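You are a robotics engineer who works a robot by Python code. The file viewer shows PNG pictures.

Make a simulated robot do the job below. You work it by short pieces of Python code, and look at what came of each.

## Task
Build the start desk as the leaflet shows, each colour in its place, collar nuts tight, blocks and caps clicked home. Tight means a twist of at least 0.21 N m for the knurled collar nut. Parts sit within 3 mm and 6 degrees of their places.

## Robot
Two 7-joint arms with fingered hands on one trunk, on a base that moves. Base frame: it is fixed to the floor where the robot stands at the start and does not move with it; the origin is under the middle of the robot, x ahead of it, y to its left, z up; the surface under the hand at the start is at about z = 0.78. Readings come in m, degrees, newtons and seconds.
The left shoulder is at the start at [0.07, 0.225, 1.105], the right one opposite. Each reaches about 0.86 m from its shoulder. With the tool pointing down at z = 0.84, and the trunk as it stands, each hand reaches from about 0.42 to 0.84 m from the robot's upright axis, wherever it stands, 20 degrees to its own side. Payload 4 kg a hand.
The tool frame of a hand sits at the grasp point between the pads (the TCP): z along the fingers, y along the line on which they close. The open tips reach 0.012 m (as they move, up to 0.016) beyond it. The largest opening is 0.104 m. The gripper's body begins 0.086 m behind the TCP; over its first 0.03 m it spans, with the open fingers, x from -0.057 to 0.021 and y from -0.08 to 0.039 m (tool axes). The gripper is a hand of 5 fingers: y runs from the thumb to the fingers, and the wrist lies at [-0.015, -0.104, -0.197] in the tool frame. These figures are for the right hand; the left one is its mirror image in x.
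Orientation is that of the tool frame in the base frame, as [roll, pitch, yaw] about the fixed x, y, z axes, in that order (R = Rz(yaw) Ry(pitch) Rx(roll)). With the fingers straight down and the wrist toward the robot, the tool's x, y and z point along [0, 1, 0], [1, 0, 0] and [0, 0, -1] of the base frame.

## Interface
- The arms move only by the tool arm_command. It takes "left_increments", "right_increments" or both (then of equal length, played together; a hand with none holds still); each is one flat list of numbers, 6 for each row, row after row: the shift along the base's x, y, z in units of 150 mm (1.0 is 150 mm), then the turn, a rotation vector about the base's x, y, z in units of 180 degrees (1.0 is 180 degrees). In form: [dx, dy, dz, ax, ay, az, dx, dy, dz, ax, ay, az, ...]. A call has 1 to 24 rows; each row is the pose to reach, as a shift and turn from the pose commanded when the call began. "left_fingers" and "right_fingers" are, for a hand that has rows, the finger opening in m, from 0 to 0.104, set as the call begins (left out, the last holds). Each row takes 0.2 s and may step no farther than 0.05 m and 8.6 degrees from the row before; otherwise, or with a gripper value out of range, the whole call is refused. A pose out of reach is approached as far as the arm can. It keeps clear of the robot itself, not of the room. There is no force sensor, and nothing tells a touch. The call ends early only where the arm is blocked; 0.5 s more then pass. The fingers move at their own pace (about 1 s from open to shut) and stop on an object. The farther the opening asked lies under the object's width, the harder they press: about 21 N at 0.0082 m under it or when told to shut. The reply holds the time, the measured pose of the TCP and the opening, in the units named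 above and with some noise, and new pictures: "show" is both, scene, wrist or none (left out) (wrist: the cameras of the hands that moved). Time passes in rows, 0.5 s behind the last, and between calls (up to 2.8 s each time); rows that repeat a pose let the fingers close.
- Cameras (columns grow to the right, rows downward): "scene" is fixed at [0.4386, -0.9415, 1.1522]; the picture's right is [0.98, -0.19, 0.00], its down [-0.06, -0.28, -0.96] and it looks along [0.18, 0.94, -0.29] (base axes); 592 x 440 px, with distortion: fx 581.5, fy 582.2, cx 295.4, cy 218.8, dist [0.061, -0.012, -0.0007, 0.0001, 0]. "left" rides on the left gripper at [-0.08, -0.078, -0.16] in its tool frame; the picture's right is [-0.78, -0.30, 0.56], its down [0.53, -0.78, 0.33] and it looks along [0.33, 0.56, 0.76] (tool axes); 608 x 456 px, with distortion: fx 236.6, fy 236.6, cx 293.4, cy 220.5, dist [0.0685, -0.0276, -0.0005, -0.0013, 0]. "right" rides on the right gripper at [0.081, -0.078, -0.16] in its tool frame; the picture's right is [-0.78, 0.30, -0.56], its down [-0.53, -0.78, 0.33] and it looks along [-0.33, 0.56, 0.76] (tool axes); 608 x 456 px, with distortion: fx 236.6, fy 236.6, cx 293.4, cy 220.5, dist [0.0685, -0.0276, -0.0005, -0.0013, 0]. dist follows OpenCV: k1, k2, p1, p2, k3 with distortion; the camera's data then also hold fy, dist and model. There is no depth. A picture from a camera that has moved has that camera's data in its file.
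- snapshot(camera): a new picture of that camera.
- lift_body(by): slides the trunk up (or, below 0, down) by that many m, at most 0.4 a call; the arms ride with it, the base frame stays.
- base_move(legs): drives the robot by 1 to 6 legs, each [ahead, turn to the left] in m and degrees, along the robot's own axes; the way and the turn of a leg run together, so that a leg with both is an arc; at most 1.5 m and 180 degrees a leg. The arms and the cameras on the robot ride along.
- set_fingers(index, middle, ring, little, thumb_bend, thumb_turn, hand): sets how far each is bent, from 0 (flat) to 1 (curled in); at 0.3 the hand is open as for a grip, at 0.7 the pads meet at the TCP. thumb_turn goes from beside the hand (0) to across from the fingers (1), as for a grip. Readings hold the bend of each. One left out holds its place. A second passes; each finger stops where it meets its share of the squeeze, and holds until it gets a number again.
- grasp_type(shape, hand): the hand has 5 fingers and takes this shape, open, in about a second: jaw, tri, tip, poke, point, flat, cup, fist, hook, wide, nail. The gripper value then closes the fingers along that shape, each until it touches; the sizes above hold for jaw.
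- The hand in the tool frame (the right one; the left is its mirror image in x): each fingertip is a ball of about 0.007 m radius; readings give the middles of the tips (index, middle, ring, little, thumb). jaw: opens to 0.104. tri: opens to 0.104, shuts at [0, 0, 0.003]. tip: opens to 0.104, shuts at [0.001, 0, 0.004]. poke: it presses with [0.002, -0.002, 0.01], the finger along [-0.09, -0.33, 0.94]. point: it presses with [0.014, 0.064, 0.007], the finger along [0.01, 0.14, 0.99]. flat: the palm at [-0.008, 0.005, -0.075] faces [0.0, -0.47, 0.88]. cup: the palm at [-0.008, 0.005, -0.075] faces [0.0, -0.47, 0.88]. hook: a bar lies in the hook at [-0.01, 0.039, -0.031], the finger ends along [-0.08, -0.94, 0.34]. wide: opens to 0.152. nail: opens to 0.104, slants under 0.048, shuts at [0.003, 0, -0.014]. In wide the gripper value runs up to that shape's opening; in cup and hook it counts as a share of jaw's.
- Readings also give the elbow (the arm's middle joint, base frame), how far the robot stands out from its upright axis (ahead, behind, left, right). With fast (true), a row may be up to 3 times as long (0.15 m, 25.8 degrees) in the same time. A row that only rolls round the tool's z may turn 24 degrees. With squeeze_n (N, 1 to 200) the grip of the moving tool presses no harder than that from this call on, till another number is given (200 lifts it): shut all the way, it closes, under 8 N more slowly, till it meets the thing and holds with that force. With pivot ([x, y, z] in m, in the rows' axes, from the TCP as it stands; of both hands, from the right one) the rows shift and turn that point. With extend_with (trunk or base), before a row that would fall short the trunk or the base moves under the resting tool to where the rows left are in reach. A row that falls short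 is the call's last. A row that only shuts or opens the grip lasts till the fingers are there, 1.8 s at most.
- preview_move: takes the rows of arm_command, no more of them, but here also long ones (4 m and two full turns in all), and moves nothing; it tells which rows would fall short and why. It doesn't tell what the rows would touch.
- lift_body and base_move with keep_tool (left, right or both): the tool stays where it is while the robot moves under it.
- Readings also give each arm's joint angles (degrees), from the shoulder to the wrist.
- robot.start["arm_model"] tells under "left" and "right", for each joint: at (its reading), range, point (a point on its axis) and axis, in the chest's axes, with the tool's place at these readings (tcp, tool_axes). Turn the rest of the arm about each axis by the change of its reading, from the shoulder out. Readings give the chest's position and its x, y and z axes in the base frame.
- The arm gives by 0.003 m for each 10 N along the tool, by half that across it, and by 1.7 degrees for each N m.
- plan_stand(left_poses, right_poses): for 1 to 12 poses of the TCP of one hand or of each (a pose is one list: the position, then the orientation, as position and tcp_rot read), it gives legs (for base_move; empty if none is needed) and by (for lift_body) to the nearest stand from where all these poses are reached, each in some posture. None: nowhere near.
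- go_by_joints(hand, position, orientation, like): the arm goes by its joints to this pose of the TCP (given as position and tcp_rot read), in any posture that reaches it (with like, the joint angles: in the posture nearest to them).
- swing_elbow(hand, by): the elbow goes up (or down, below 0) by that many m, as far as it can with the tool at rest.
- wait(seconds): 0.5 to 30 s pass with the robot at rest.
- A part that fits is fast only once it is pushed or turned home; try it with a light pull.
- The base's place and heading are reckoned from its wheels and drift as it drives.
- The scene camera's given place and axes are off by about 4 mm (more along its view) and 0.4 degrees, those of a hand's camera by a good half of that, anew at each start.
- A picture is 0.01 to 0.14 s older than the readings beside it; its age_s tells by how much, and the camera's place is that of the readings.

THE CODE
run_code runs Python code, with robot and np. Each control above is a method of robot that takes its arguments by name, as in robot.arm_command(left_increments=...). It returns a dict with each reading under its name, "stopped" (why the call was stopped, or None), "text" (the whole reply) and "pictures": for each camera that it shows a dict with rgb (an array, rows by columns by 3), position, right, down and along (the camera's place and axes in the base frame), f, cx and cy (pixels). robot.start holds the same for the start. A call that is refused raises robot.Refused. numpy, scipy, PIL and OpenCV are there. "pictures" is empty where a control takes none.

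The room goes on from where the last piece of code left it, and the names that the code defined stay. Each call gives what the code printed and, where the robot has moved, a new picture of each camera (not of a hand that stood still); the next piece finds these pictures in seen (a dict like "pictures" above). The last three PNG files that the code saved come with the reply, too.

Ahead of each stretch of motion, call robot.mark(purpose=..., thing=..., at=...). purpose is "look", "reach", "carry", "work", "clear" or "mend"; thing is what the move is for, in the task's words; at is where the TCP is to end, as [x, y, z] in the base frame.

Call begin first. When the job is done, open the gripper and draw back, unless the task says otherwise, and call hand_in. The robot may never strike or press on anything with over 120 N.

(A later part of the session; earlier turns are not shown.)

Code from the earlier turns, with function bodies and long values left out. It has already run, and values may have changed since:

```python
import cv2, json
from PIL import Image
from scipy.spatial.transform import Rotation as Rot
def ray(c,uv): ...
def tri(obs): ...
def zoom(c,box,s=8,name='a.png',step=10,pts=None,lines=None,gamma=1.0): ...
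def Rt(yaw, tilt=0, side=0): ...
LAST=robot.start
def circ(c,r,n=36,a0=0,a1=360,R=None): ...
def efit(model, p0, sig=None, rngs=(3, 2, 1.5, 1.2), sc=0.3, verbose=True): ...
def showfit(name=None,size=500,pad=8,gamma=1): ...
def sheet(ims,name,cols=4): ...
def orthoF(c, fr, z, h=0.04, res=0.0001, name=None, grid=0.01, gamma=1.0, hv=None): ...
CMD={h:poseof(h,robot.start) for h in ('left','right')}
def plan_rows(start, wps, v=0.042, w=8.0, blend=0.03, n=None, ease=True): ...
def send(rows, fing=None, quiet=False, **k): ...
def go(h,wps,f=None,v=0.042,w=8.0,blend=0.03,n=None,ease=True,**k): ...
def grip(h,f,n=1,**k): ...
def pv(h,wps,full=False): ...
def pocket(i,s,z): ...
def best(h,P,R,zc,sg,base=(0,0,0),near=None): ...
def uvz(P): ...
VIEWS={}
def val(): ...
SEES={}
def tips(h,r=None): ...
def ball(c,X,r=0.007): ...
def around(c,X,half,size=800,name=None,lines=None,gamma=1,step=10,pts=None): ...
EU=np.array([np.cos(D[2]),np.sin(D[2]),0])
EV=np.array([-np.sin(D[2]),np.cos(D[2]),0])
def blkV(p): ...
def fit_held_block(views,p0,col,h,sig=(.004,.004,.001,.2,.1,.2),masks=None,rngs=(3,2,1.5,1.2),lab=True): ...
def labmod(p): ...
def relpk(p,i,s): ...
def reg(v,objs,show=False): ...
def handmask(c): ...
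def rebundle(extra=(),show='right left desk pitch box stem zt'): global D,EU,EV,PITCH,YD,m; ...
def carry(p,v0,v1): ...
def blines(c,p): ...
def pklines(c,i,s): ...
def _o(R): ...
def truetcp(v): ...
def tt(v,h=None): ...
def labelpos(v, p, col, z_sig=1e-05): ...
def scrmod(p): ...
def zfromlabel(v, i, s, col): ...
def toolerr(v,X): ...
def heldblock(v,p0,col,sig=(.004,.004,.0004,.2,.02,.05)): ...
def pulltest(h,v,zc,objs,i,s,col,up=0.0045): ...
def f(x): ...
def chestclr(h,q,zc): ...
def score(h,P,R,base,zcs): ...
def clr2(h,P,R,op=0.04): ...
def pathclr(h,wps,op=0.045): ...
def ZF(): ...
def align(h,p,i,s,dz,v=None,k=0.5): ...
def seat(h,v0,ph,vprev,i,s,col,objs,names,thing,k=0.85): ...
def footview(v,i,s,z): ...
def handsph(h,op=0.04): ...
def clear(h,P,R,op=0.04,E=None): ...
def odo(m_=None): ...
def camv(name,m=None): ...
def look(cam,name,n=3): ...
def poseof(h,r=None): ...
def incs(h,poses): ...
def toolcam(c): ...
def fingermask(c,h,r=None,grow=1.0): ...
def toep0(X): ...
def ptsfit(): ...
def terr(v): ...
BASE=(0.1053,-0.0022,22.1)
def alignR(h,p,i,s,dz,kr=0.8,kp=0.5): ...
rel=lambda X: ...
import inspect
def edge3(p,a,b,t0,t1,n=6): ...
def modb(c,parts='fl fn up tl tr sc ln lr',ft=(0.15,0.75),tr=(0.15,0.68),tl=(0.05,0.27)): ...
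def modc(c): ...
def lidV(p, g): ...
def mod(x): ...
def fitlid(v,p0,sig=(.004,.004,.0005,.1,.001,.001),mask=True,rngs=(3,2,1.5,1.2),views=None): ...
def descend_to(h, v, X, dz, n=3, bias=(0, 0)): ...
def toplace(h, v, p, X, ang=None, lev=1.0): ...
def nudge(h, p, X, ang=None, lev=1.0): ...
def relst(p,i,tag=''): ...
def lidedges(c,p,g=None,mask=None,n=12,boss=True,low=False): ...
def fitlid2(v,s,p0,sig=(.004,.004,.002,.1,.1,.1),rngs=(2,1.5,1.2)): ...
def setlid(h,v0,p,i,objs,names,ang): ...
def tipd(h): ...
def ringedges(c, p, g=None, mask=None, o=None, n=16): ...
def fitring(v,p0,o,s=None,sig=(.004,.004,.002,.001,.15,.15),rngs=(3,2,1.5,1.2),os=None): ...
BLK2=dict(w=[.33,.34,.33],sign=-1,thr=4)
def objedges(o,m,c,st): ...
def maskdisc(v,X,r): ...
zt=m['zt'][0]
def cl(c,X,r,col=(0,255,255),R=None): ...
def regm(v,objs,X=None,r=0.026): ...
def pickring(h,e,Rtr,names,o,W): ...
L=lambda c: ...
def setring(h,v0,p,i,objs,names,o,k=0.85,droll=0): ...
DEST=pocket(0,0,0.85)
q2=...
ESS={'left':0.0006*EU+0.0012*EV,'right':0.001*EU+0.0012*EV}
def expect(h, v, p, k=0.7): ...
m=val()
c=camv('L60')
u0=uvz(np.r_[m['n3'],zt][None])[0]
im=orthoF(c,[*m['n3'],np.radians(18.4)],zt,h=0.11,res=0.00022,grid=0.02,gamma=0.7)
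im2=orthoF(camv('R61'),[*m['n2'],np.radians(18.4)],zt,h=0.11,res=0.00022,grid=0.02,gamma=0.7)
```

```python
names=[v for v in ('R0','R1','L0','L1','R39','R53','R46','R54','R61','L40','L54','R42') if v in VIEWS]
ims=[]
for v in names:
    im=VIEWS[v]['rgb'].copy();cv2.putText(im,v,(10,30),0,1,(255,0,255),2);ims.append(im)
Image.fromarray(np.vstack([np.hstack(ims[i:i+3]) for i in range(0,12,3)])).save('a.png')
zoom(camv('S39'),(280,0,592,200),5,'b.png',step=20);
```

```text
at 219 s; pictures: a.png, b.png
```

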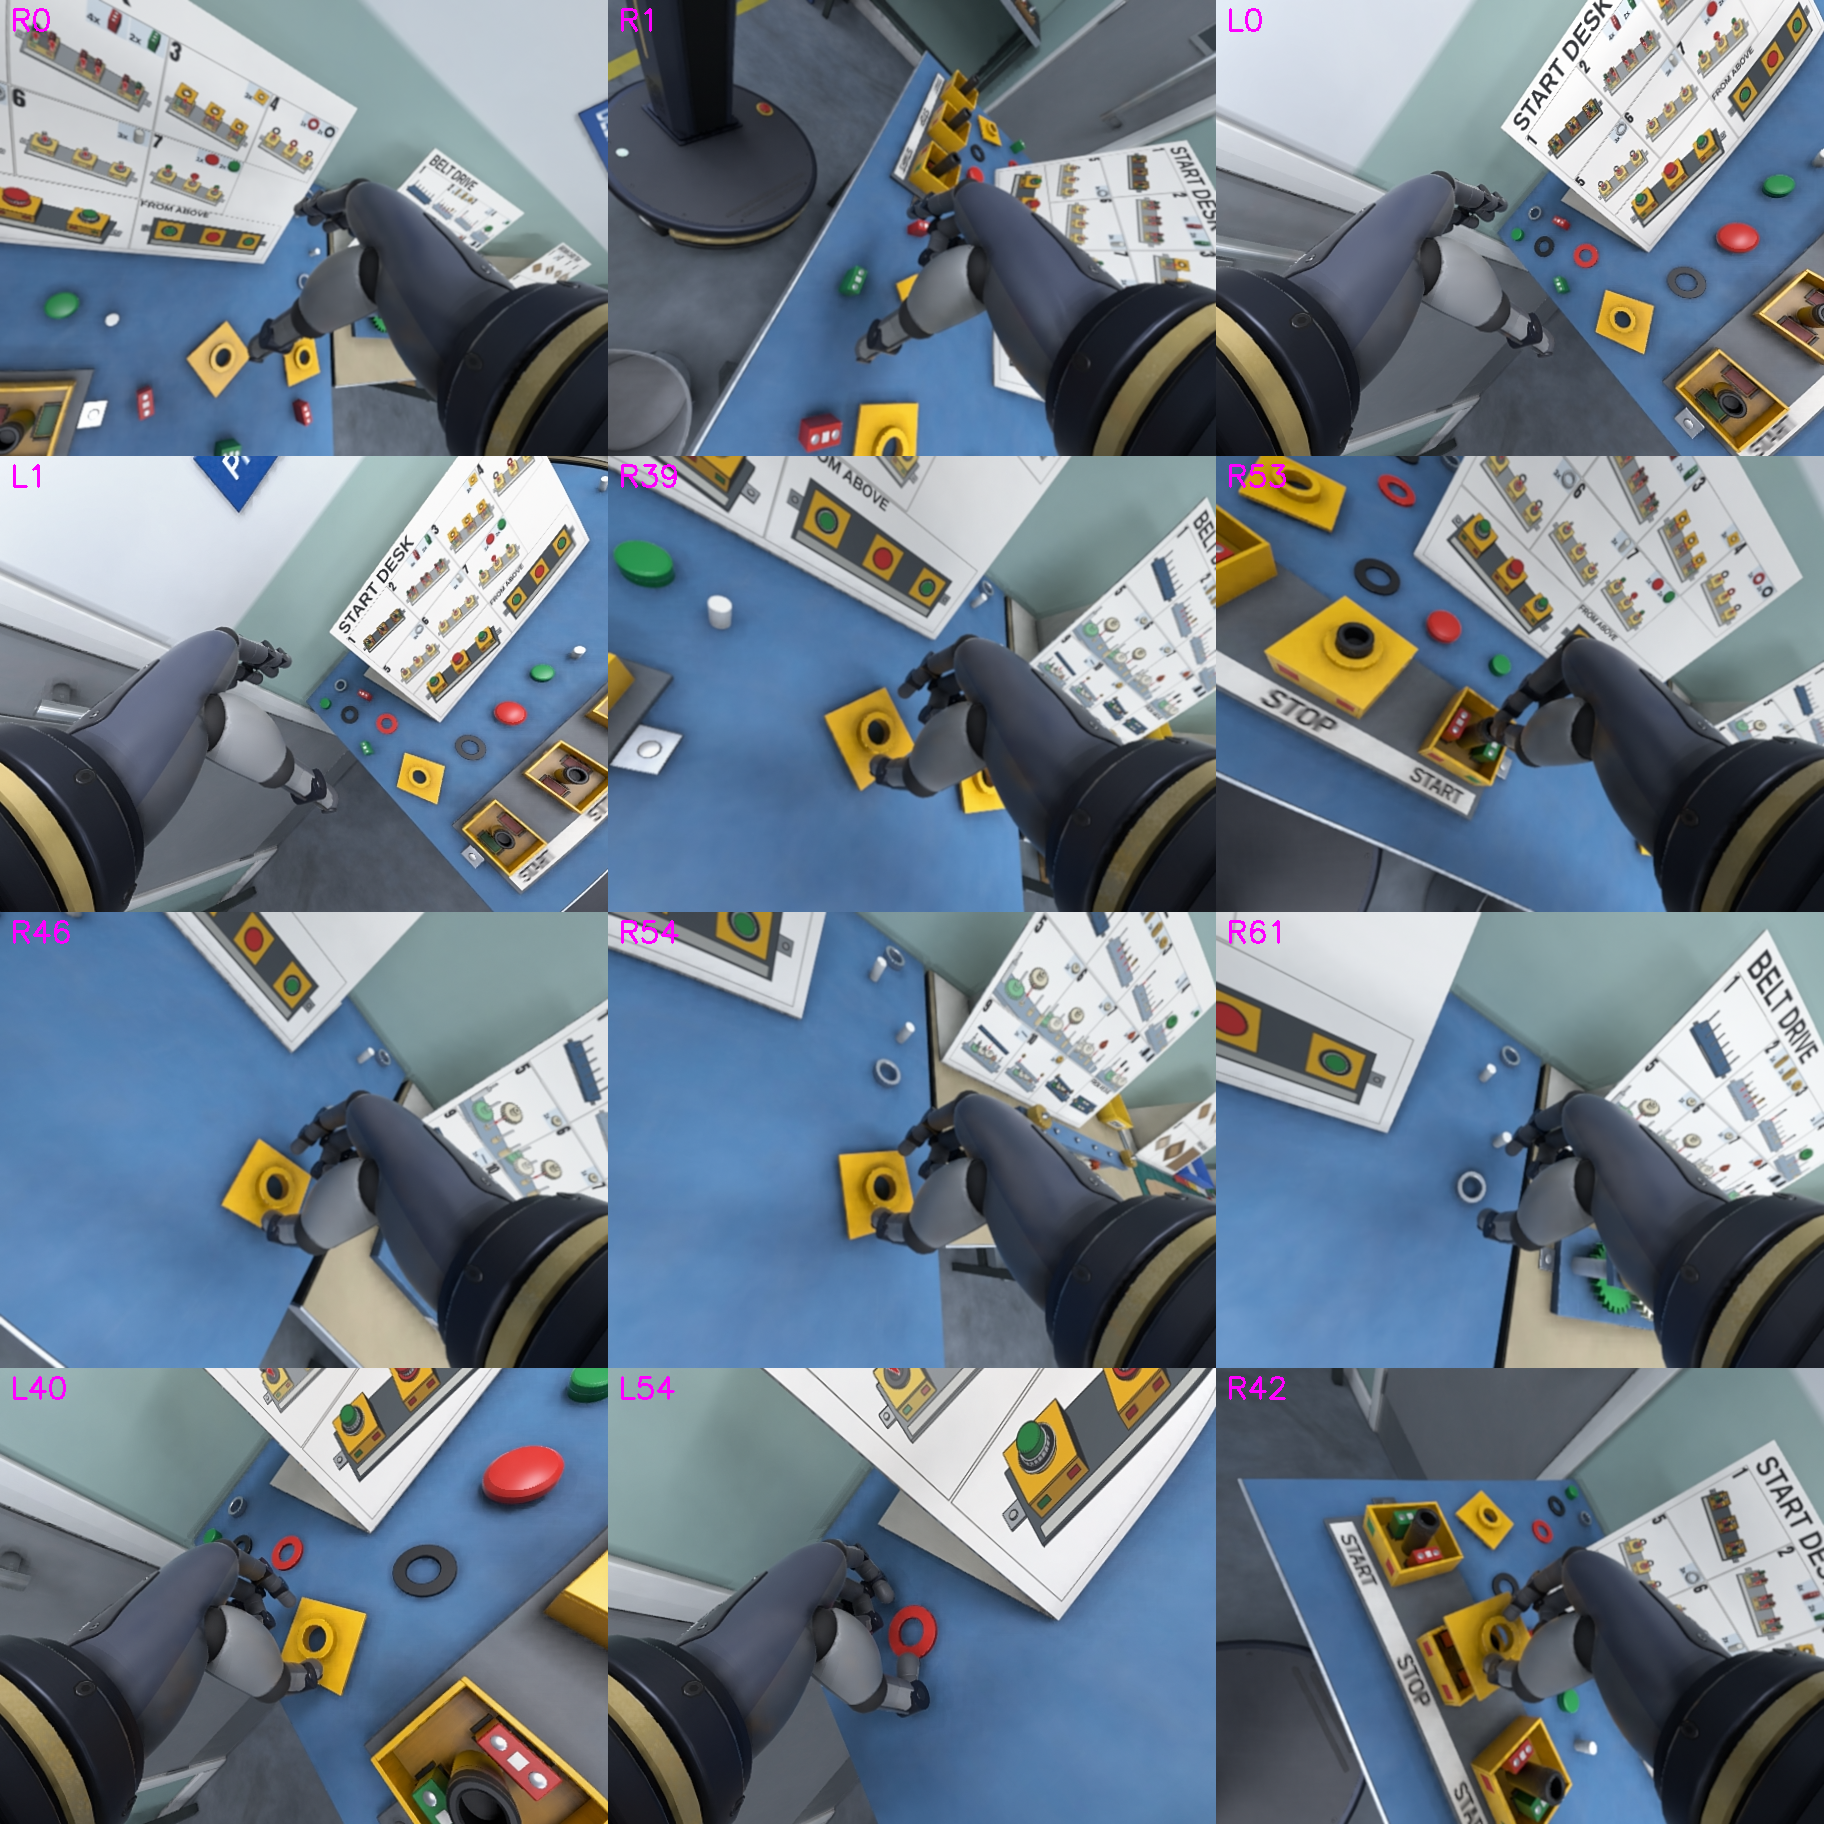

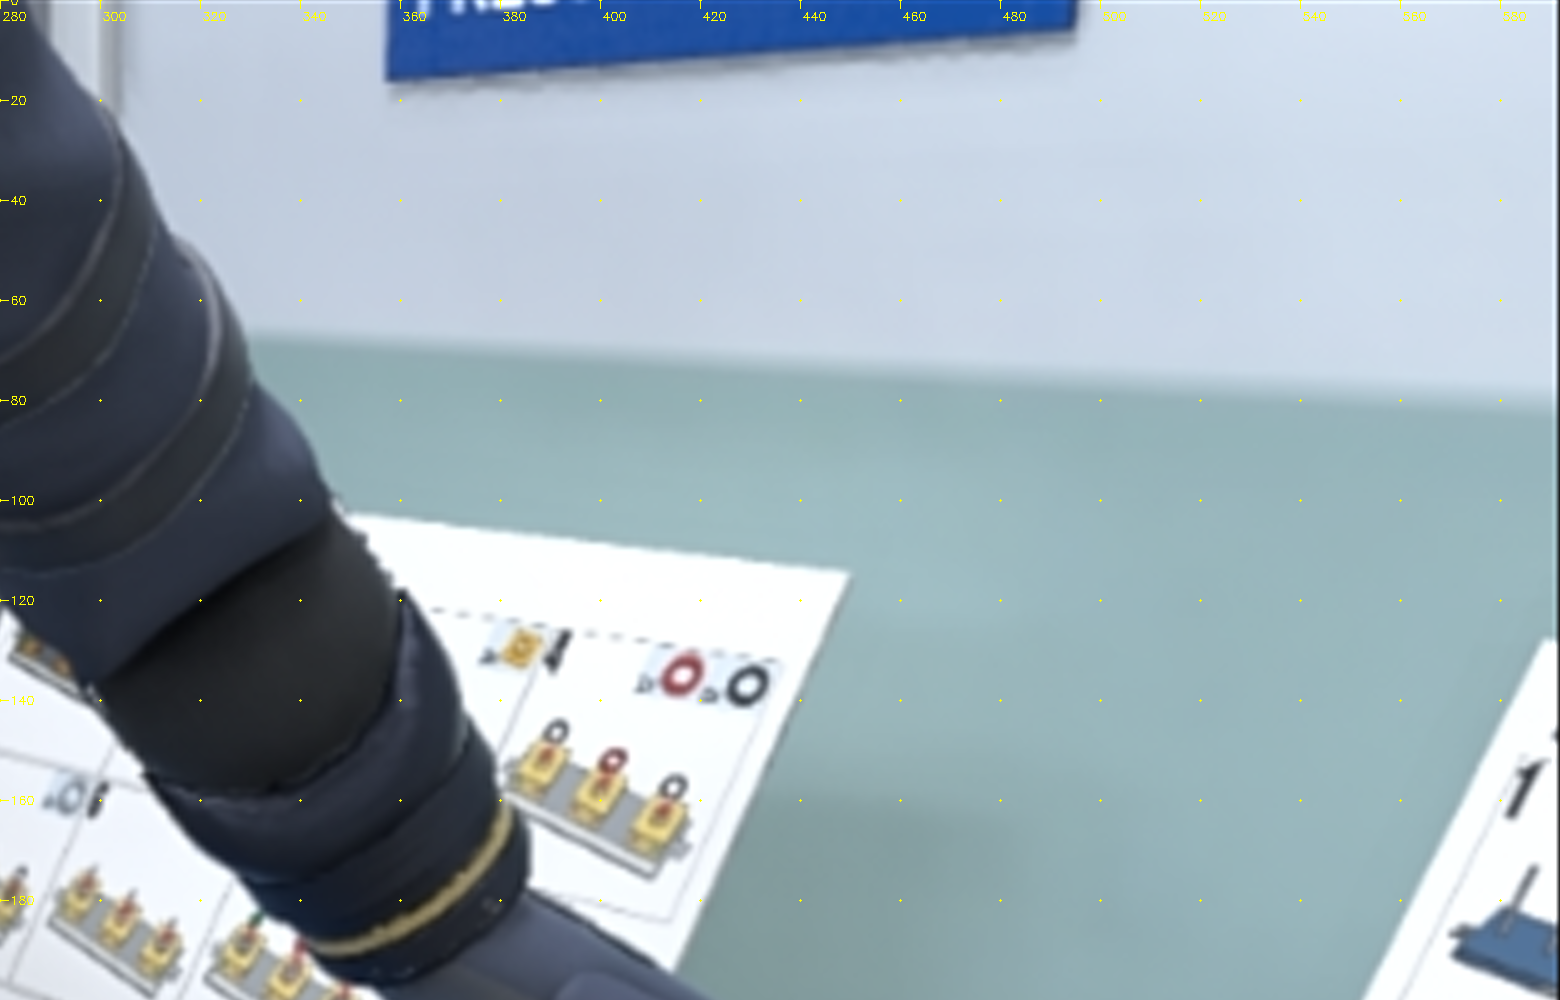

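```python
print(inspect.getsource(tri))
zoom(camv('L1'),(225,40,255,70),20,'a.png',step=5)
X=tri([(camv('S39'),np.array([357.3,16.2])),(camv('L1'),np.array([238.3,56.3]))]);print(X)
X=np.array(X[0] if isinstance(X,tuple) else X);print(uvz(X))
for v,pts in (('S39',[(340,67.8),(580,80.5)]),('L1',[(340,0),(235,140)]),('L0',[(240,0),(160,110)]),('R0',[(345,0),(560,200)])):
    c=camv(v)
    for p in pts:
        d=ray(c,np.array(p,float));d=d[1] if isinstance(d,tuple) else d;o=uvz(c['position']);dd=uvz(d)
        print(v,p,[(u,round(float(o[2]+dd[2]*(u-o[0])/dd[0]),4)) for u in (0.84,0.87,0.90)])
```

```text
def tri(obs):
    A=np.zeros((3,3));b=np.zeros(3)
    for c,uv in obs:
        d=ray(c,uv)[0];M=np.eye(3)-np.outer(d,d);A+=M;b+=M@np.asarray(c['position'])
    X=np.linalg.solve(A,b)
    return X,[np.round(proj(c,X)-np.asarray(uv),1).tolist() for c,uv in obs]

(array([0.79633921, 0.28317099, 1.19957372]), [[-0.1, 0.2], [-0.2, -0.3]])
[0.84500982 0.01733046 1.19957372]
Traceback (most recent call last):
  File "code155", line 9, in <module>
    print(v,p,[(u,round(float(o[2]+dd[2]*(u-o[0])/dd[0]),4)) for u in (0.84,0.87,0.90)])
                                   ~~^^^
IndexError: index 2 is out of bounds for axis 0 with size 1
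at 219 s; pictures: a.png
```

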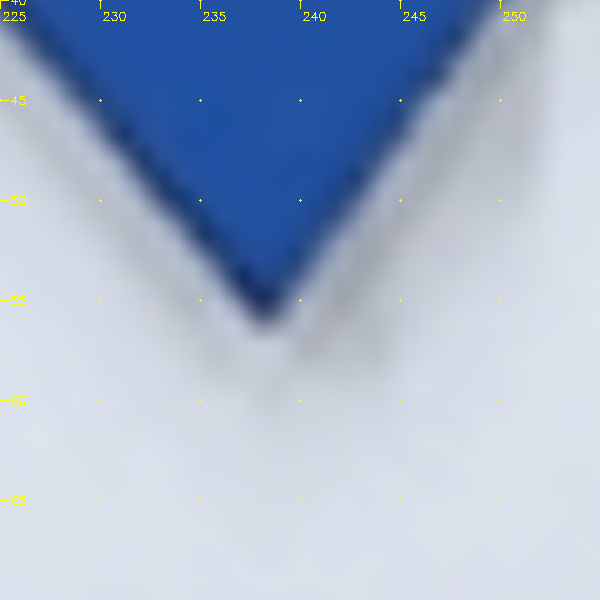

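```python
handsph0=handsph
SHAPE={'left':'nail','right':'tip'}
def handsph(h,op=0.04):
    if SHAPE[h]!='nail': return handsph0(h,op)
    m_=1 if h=='right' else -1;d=(min(op,0.05)-0.043)/2
    S=[(0,.028+d,-.014,.007),(0,-.030-d,-.015,.008),(0,.045+d,-.018,.0085),(0,-.049-d,-.021,.0095),(.002,.058+d/2,-.040,.0085),(-.01,.034,-.032,.008),(-.028,.032,-.035,.008),(-.043,.027,-.043,.008),(-0.010,0.006,-0.032,.008),(-0.038,0.002,-0.042,.009),
       (0.012,0.028,-0.082,.012),(-0.015,0.028,-0.082,.012),(-0.046,0.02,-0.081,.012),(0.003,-0.043,-0.056,.012),(0.005,-0.03,-0.08,.018),(0.002,-0.005,-0.1,.018),(-0.039,-0.005,-0.1,.019),(-0.015,-0.04,-0.12,.03),(-0.015,-0.063,-0.145,.035),(-0.015,-0.085,-0.175,.04),(-0.015,-0.104,-0.197,.045),(0.085,-0.083,-0.168,.02),(0.05,-0.08,-0.17,.015)]
    S=np.array(S);S[:,0]*=m_;return S
def smallclr(h,P,R,op,objs):
    S=handsph(h,op);X=S[:,:3]@R.T+P;o={}
    for k in objs.split():
        r,H={'p':(.0065,.025),'n':(.0165,.010),'c':(.02,.015) if k=='c2' else (.014,.012)}[k[0]]
        d=np.hypot(np.maximum(np.linalg.norm(X[:,:2]-m[k],axis=1)-r,0),np.maximum(X[:,2]-zt-H,0))-S[:,3];o[k]=round(float(d.min()),3)
    return o
def nailP(X,R,zb): # TCP so that the nail ends' middle is at X, zb
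    return np.r_[X[:2],zb]-R@[0,0,-0.0058]
for y in (45,55,65,75):
    for s in (0,8,14):
        R=Rt(y,0,s);P=nailP(m['n3'],R,zt+0.001);b=best('left',P,R,1.296,-1,BASE)
        print(y,s,clear('left',P,R,0.04),smallclr('left',P,R,0.04,'c3'),None if b is None else b[0].round(0))
NU=np.array([0.0165,0.010,0.0112])
def nutedges(c,p,g=None,mask=None,n=20,inner=True):
    g=NU if g is None else g;R=Rot.from_euler('ZYX',[0,p[4],p[5]]).as_matrix() if len(p)>3 else np.eye(3);O=np.array(p[:3]);mk={} if mask is None else dict(mask=mask)
    o=[(c,circ(O,g[0],n,R=R),dict(w=[.6,.4,0],sign=1,thr=5,**mk))]
    if inner: o.append((c,circ(O,g[2],n,R=R),dict(w=[.4,.4,.2],sign=-1,thr=5,**mk)))
    return o
regm('R61','n1 p2 p3 n2')
vs=['R61','R54','S39','L51']
x=efit(lambda x:sum([nutedges(camv(v),x[:3],[x[3],0.01,x[4]]) for v in vs],[]),np.r_[m['n1'],zt+0.009,0.0165,0.0112],(.003,.003,.003,.001,.001));showfit('a.png',450);print(x[2]-zt)
```

```text
45 0 {'leaf': (0.086, 21), 'belt': (0.624, 4), 'wall': (0.005, 12)} {'c3': 0.004} None
45 8 {'leaf': (0.077, 21), 'belt': (0.621, 4), 'wall': (0.014, 7)} {'c3': 0.006} None
45 14 {'leaf': (0.071, 21), 'belt': (0.619, 4), 'wall': (0.018, 7)} {'c3': 0.007} None
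55 0 {'leaf': (0.065, 21), 'belt': (0.63, 4), 'wall': (0.007, 12)} {'c3': 0.012} None
55 8 {'leaf': (0.053, 21), 'belt': (0.627, 4), 'wall': (0.013, 7)} {'c3': 0.014} None
55 14 {'leaf': (0.046, 21), 'belt': (0.624, 4), 'wall': (0.017, 7)} {'c3': 0.015} [ 50.   6. -47.  28.  65. -36. -62.]
65 0 {'leaf': (0.045, 21), 'belt': (0.638, 4), 'wall': (0.009, 12)} {'c3': 0.02} None
65 8 {'leaf': (0.03, 21), 'belt': (0.632, 10), 'wall': (0.014, 7)} {'c3': 0.022} [ 51.   5. -46.  26.  62. -36. -49.]
65 14 {'leaf': (0.02, 21), 'belt': (0.626, 10), 'wall': (0.017, 7)} {'c3': 0.023} [ 49.   8. -56.  35.  55. -32. -36.]
75 0 {'leaf': (0.025, 21), 'belt': (0.635, 21), 'wall': (0.012, 4)} {'c3': 0.028} [ 52.   3. -45.  20.  65. -36. -42.]
75 8 {'leaf': (0.007, 21), 'belt': (0.616, 21), 'wall': (0.015, 4)} {'c3': 0.03} [ 50.   7. -56.  33.  52. -33. -23.]
75 14 {'leaf': (-0.005, 21), 'belt': (0.603, 21), 'wall': (0.017, 4)} {'c3': 0.031} [ 48.   8. -57.  38.  38. -32. -12.]
R61 jit [0.3, 0.4, -0.4, -0.2, 1.0, -0.2] {'n1': 0.28, 'p2': 0.12, 'p3': 0.19, 'n2': 0.13}
fit [0.7022, -0.2658, 0.7887, 0.0163, 0.0112] sd [0.0001, 0.0001, 0.0001, 0.0001, 0.0001] n 142 mad 0.19
0.007625020869088006
at 219 s; pictures: a.png
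```

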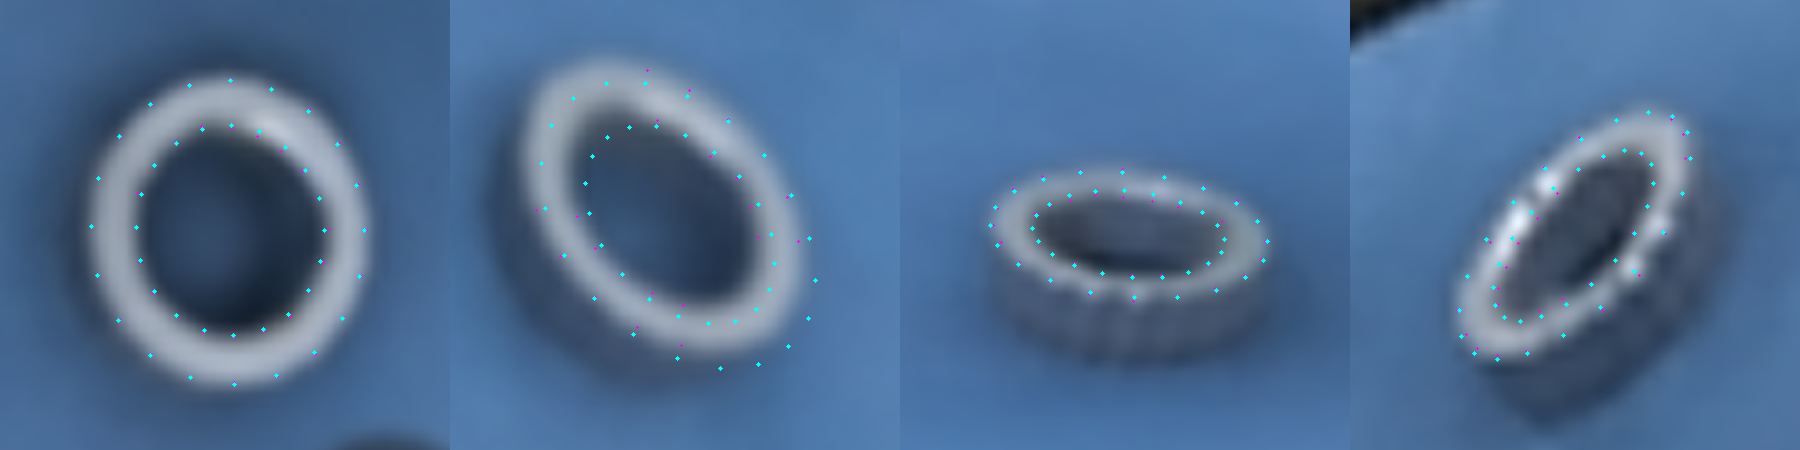

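```python
SHAPE['right']='nail'
for y in (110,125,140,155):
    for s in (0,-8,-16):
        R=Rt(y,0,s);P=nailP(m['n2'],R,zt+0.001);o=[]
        for zc in (1.26,1.22,1.18):
            b=best('right',P,R,zc,-1,BASE);o.append(None if b is None else (int(b[0][3]),clear('right',P,R,0.04,b[1])['belt'][0],clear('right',P,R,0.04,b[1])['leaf'][0]))
        print(y,s,clear('right',P,R,0.04),smallclr('right',P,R,0.04,'p3 p2'),o)
SHAPE['right']='tip'
```

```text
110 0 {'leaf': (0.006, 21), 'belt': (0.029, 18), 'wall': (-0.008, 4)} {'p3': 0.018, 'p2': 0.081} [(29, 0.029, 0.006), (42, 0.029, 0.006), (50, 0.029, 0.006)]
110 -8 {'leaf': (-0.007, 21), 'belt': (0.049, 18), 'wall': (-0.008, 4)} {'p3': 0.016, 'p2': 0.082} [(37, 0.049, -0.007), (48, 0.049, -0.007), (55, 0.049, -0.007)]
110 -16 {'leaf': (0.002, 21), 'belt': (0.068, 18), 'wall': (-0.007, 4)} {'p3': 0.014, 'p2': 0.082} [(42, 0.068, 0.002), (52, 0.068, 0.002), (58, 0.068, 0.002)]
125 0 {'leaf': (0.03, 21), 'belt': (0.012, 19), 'wall': (-0.005, 4)} {'p3': 0.03, 'p2': 0.082} [None, (29, 0.012, 0.03), (40, 0.012, 0.03)]
125 -8 {'leaf': (0.009, 21), 'belt': (0.033, 18), 'wall': (-0.003, 4)} {'p3': 0.027, 'p2': 0.082} [(29, 0.033, 0.009), (41, 0.033, 0.009), (49, 0.033, 0.009)]
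125 -16 {'leaf': (-0.01, 21), 'belt': (0.051, 18), 'wall': (-0.002, 4)} {'p3': 0.021, 'p2': 0.081} [(39, 0.051, -0.01), (49, 0.051, -0.01), (56, 0.051, -0.01)]
140 0 {'leaf': (0.06, 21), 'belt': (-0.009, 19), 'wall': (0.002, 4)} {'p3': 0.042, 'p2': 0.088} [None, None, (19, -0.009, 0.06)]
140 -8 {'leaf': (0.043, 21), 'belt': (0.014, 19), 'wall': (0.004, 4)} {'p3': 0.036, 'p2': 0.087} [None, (28, 0.014, 0.043), (39, 0.014, 0.043)]
140 -16 {'leaf': (0.027, 21), 'belt': (0.034, 18), 'wall': (0.007, 4)} {'p3': 0.03, 'p2': 0.083} [(30, 0.034, 0.027), (42, 0.034, 0.027), (50, 0.034, 0.027)]
155 0 {'leaf': (0.091, 21), 'belt': (-0.029, 19), 'wall': (-0.001, 12)} {'p3': 0.051, 'p2': 0.097} [None, None, None]
155 -8 {'leaf': (0.077, 21), 'belt': (-0.008, 19), 'wall': (0.004, 7)} {'p3': 0.046, 'p2': 0.092} [None, None, (18, -0.008, 0.077)]
155 -16 {'leaf': (0.065, 21), 'belt': (0.013, 19), 'wall': (0.009, 7)} {'p3': 0.039, 'p2': 0.087} [None, (28, 0.013, 0.065), (40, 0.013, 0.065)]
at 219 s; pictures: none, as the robot has not moved
```

```python
P,R=CMD['left'];RN=Rt(68,0,5);N3=np.r_[m['n3']+[0.0012,0.0012],zt+0.0095]
Pg=nailP(N3,RN,zt+0.0005)
w=[(P+[0.003,0,0.035],R),(np.array([0.50,0.32,0.865]),Rt(66,0,2)),(Pg+[-0.05,0.003,0.06],RN),(Pg+[-0.006,0,0.032],RN),(Pg+[-0.001,-0.001,0.019],RN)]
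pathclr('left',w+[(Pg,RN)],0.04);r=pv('left',w+[(Pg,RN)],full=False)
print(smallclr('left',*w[-2],0.04,'c3'),smallclr('left',Pg,RN,0.04,'c3'))
k=pocket(0,0,0.835)
for y in (100,110,120): pv('left',[(k+[0,0,0.02],Rt(y))])
pv('left',[(k,Rt(y)) for y in (20,-20,-50)],full=False);
```

```text
min clearance {'leaf': (0.029, 21), 'belt': (0.637, 10), 'wall': (0.012, 7)}
left 6 every row is in reach
{'c3': 0.037} {'c3': 0.022}
left 3 every row is in reach
left 4 every row is in reach
left 4 every row is in reach
left 7 every row is in reach
at 219 s; pictures: scene
```

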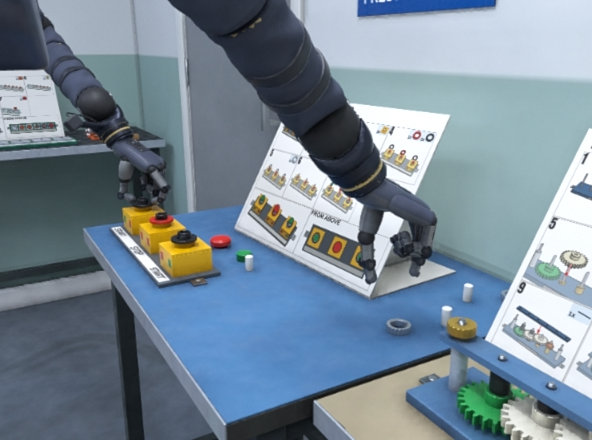

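```python
THING='collar nut'
robot.mark(purpose='reach',thing='collar nut',at=Pg.tolist())
rows=[(P-[0.001,0,0.0015],R),(P+[-0.001,0,0.007],R)];rows+=plan_rows(rows[-1],w,ease=True,v=0.04)
send({'left':rows},{'left':0.042})
print(LAST['left_fingertips'])
look('left','L64',4);SEES['L64']=[];tt('L64');c=camv('L64');mk=handmask(VIEWS['L64'])
def nutfull(c,p,g,mk):
    O=np.array(p[:3]);az=np.degrees(np.arctan2(*(c['position']-O)[1::-1]))
    return nutedges(c,p,g,mk)+[(c,circ(O-[0,0,g[1]],g[0],10,az-60,az+60),dict(w=[0,0,1],sign=-1,thr=2,mask=mk))]
x=efit(lambda x:nutfull(c,x[:3],[0.0164,x[3],0.0112],mk),np.r_[N3,0.0095],(.004,.004,.002,.002),rngs=(4,3,2,1.5));showfit('a.png',900,gamma=0.7)
e,Rtr=toolerr('L64',x[:3])
```

```text
left t=222.3 P [0.7081542376048278, 0.36034449515656247, 0.7970999999999999] rpy [-179.8, -5.0, 68.4] err mm [2.0, 2.3, 2.3] deg [0.1, 0.2, -0.1] open 0.0412 q [64, 12, -99, 33, 106, -26, -36] chest 1.294
[[-0.0004, 0.0277, -0.0144], [0.0093, -0.0036, -0.046], [0.0261, -0.0072, -0.0552], [0.0354, -0.0076, -0.062], [0.0, -0.0291, -0.0142]]
L64 true TCP [0.7073, 0.3604, 0.7966] minus cmd uvz mm [1.8, 1.9, 1.9] rot [0.01, 0.12, -0.13]
fit [0.7064, 0.3587, 0.7891, 0.0143] sd [0.0005, 0.0002, 0.0006, 0.0004] n 46 mad 0.25
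target in tool mm [-2.6 -0.2  7.4]
at 222 s; pictures: scene, left, a.png
```

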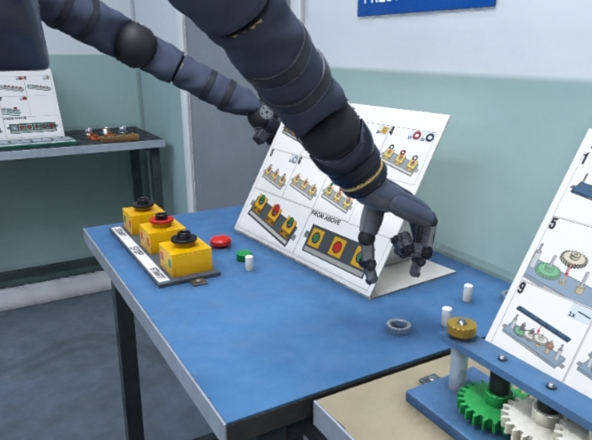

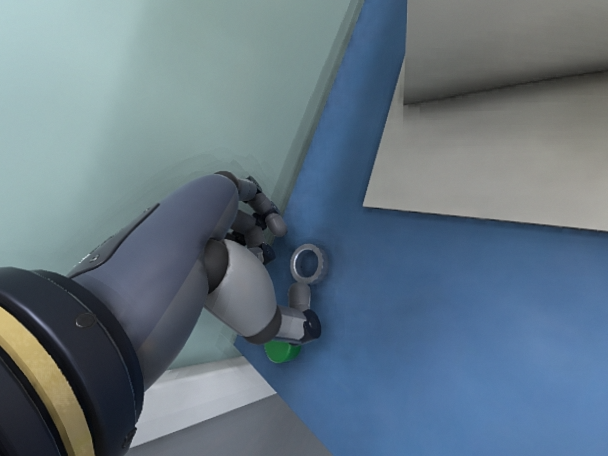

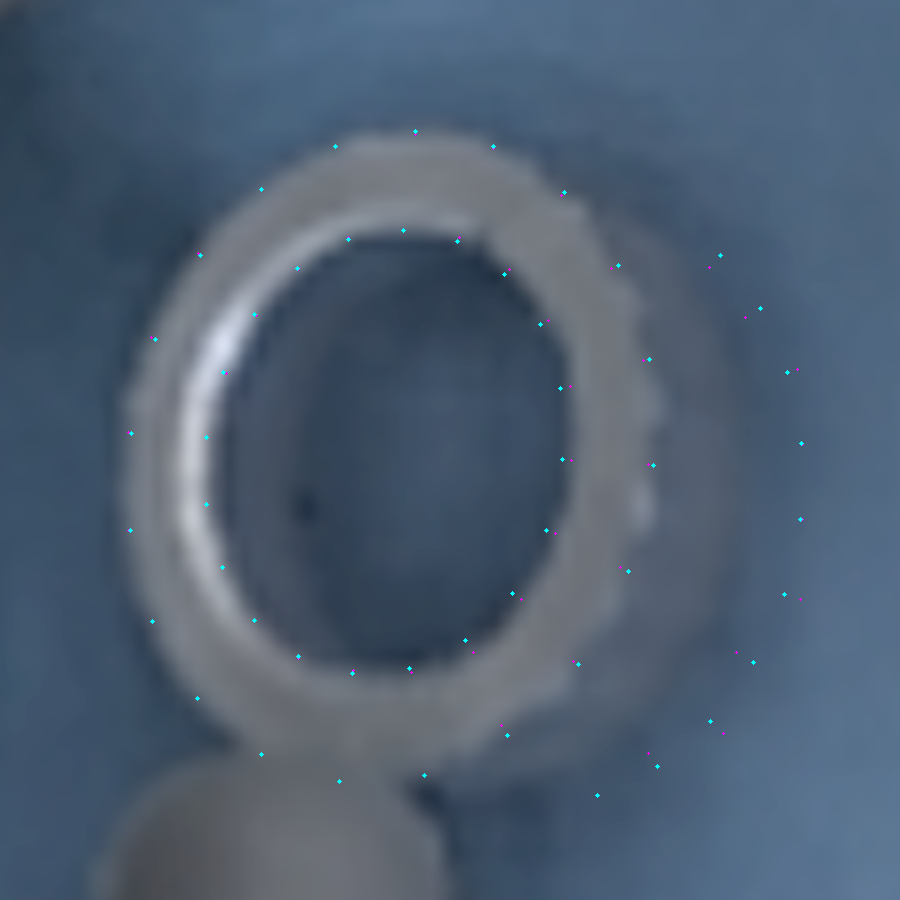

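```python
NU=np.array([0.0163,0.009,0.0112])
def fitnut(v,p0,sig=(.004,.004,.0005,.001,.001,.001),rngs=(3,2,1.5,1.2),inner=True,s=None):
    c=camv(v);mk=handmask(VIEWS[v])
    if s: cs=camv(s);ms=fingermask(cs,c['cam'],r=VIEWS[v]['read'],grow=1.4)
    return efit(lambda p:nutedges(c,p,None,mk,inner=inner)+(nutedges(cs,p,None,ms) if s else []),p0,sig,rngs=rngs)
qn=fitnut('L64',np.r_[x[:2],zt+0.009,0,0,0])
def picknut(h,v,qn,name,lift=True,ot=0.0012):
    P,R=CMD[h];Pt,Rtr=truetcp(v)
    Pd=np.r_[qn[:2],qn[2]-0.0045]-Rtr@[0,0,-0.0103]      # nut's middle on the tool's axis
    P1=P+(Pd-Pt)-[0,0,ot]
    robot.mark(purpose='reach',thing=THING,at=P1.tolist())
    send({h:[(P1+[0,0,d],R) for d in (0.009,0.002,0)]})
    look(h,name+'a');SEES[name+'a']=[];Pt,Rtr=truetcp(name+'a');tt(name+'a')
    q=fitnut(name+'a',qn,sig=(.004,.004,.001,.001,.001,.001));e,_=toolerr(name+'a',q[:3])
    if abs(e[0])>0.0022 or e[2]>-0.0125: return q
    grip(h,0.0,squeeze_n=5);d=tipd(h)
    if 0.039<d<0.047:
        robot.mark(purpose='carry',thing=THING,at=DEST.tolist())
        send({h:[(P1+[0,0,d],R) for d in (0.006,0.014,0.022)]});tipd(h)
    look(h,name);SEES[name]=[];Pt,Rtr=truetcp(name)
    q=fitnut(name,np.r_[Pt+Rtr@[0,0.0005,-0.0145],0,0,0],sig=(.004,.004,.001,.001,.15,.15));toolerr(name,q[:3]);return q
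DEST=pocket(0,0,0.845)
q=picknut('left','L64',qn,'L65');showfit('a.png',900,gamma=0.7);
```

```text
fit [0.7058, 0.3584, 0.7899, 0.0, 0.0, -0.0] sd [0.0003, 0.0002, 0.0004, 0.001, 0.001, 0.001] n 37 mad 0.21
left t=223.2 P [0.7060335918439706, 0.358265345917821, 0.7751999999999999] rpy [179.9, -5.0, 68.6] err mm [1.0, 1.4, 3.2] deg [-0.0, -0.1, 0.0] open 0.0416 q [60, 8, -94, 25, 109, -26, -45] chest 1.294
L65a true TCP [0.7055, 0.3603, 0.7746] minus cmd uvz mm [1.5, 3.1, 2.6] rot [0.02, -0.23, 0.0]
fit [0.7072, 0.3597, 0.7889, 0.0, 0.0001, -0.0] sd [0.0005, 0.0002, 0.0007, 0.001, 0.001, 0.001] n 24 mad 0.39
target in tool mm [  1.3   1.9 -14.3]
left t=224.3 P [0.7051306717353343, 0.35797425267258876, 0.7741999999999999] rpy [180.0, -5.0, 68.5] err mm [0.1, 1.1, 2.2] deg [0.0, -0.0, -0.1] open 0.0299 q [60, 8, -94, 25, 109, -26, -45] chest 1.294
tips [-0.0013  0.0203 -0.0152] [-0.0018 -0.0221 -0.0162] apart 0.0424
left t=225.5 P [0.7061553232364979, 0.36046425052422704, 0.7948999999999999] rpy [180.0, -5.0, 68.5] err mm [1.1, 3.6, 0.9] deg [0.0, -0.0, -0.1] open 0.0275 q [64, 12, -99, 35, 104, -25, -34] chest 1.294
tips [-0.0035  0.021  -0.0141] [-0.0026 -0.023  -0.0147] apart 0.0440
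fit [0.7044, 0.3588, 0.8095, 0.0, -0.0172, -0.0479] sd [0.0006, 0.0003, 0.0008, 0.001, 0.0175, 0.0355] n 14 mad 0.09
target in tool mm [  1.2   0.9 -14.3]
at 226 s; pictures: scene, left, a.png
```

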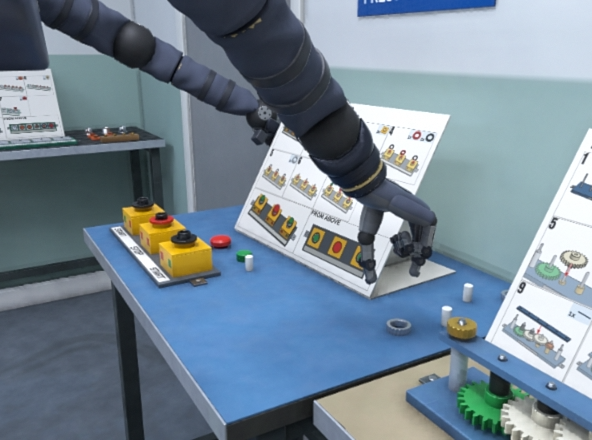

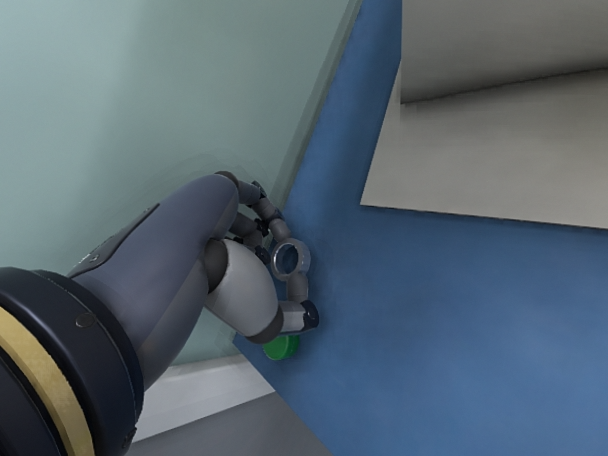

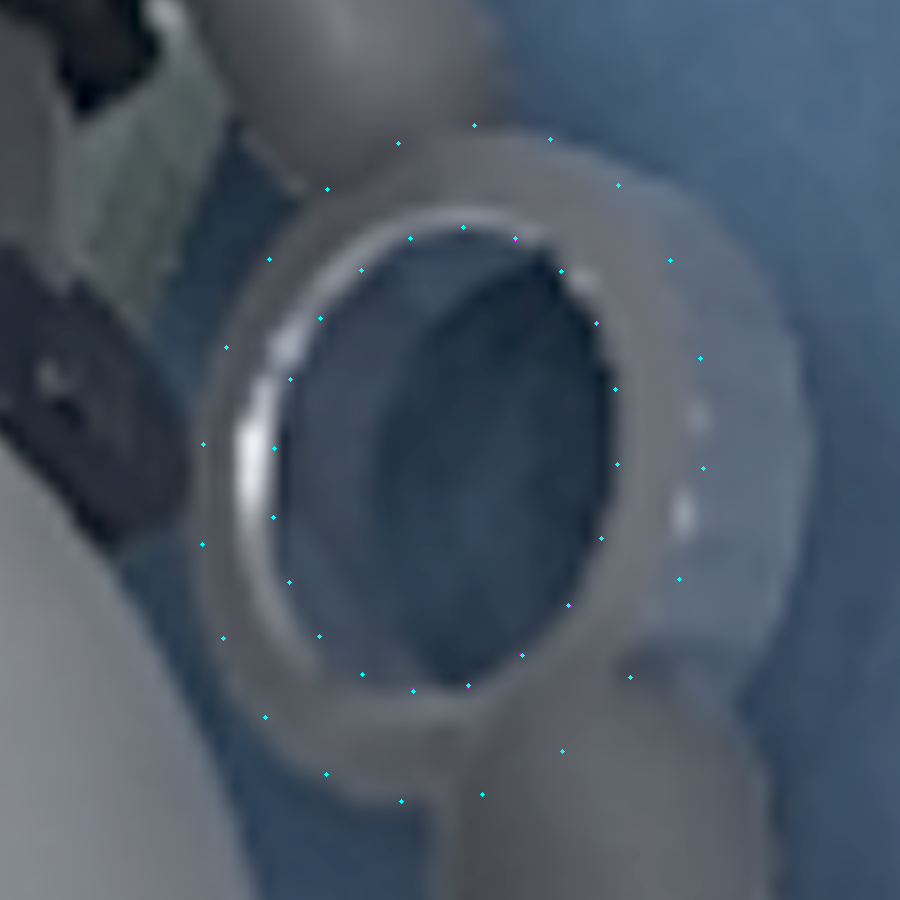

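```python
P,R=CMD['left'];Pt,Rtr=truetcp('L65');off=Rtr.T@(q[:3]-Pt);Rh=Rt(100,0,4)
Ph=pocket(0,0,0.866)-Rh@off-0.0003*EU-0.0016*EV-[0,0,0.001]
w=[(P+[-0.035,0.0,0.035],R),(np.array([0.55,0.345,0.865]),Rt(72,0,4)),(np.array([0.42,0.28,0.872]),Rt(92,0,4)),(Ph+[0.012,0.006,0.011],Rh),(Ph,Rh)]
pathclr('left',w,0.035);r=pv('left',w)
robot.mark(purpose='carry',thing='collar nut',at=Ph.tolist())
go('left',w,v=0.036,squeeze_n=4);tipd('left')
OB0='T0 T1 W c1 c2 p1'
look('left','L66',4);regm('L66',OB0,pocket(0,0,0.862),0.022);tt('L66');look('scene','S40',8)
pn=np.r_[carry(q,'L65','L66')[:3],0,0,0];relst(pn[:3],0,'pred')
c=camv('L66');cs=camv('S40')
L=lambda c:[cl(c,pocket(0,0,0.852),0.0105,(255,0,255)),cl(c,pn[:3],NU[0]),cl(c,pn[:3],NU[2]),cl(c,pn[:3]-[0,0,NU[1]],NU[0],(255,255,255))]
sheet([around(c,pn[:3],32,size=900,lines=L(c),gamma=0.8),around(cs,pn[:3],20,size=900,lines=L(cs),gamma=0.7),around(c,pn[:3],32,size=900,gamma=0.8),around(cs,pn[:3],20,size=900,gamma=0.7)],'a.png',2)
```

```text
min clearance {'leaf': (0.03, 21), 'belt': (0.636, 10), 'wall': (0.018, 7)}
left 6 every row is in reach
left t=228.5 P [0.34215777607589454, 0.2410547632082504, 0.8500999999999999] rpy [179.9, -3.9, 100.8] err mm [-0.0, 2.4, -0.5] deg [-0.1, -0.1, 0.2] open 0.0273 q [43, 48, -105, 134, -6, -81, 89] chest 1.294
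tips [-0.0025  0.0212 -0.0135] [-0.0001 -0.0233 -0.0144] apart 0.0445
L66 jit [-0.1, -0.3, -0.3, 1.7, 1.1, 0.2] {'T0': 0.06, 'T1': 0.16, 'W': 0.12, 'c1': 0.19, 'c2': 0.18, 'p1': None}
L66 true TCP [0.3417, 0.2403, 0.8503] minus cmd uvz mm [0.1, 1.8, -0.4] rot [-0.1, -0.15, 0.21]
pred u -0.3 v 0.2 z 0.8646
at 229 s; pictures: scene, left, a.png
```

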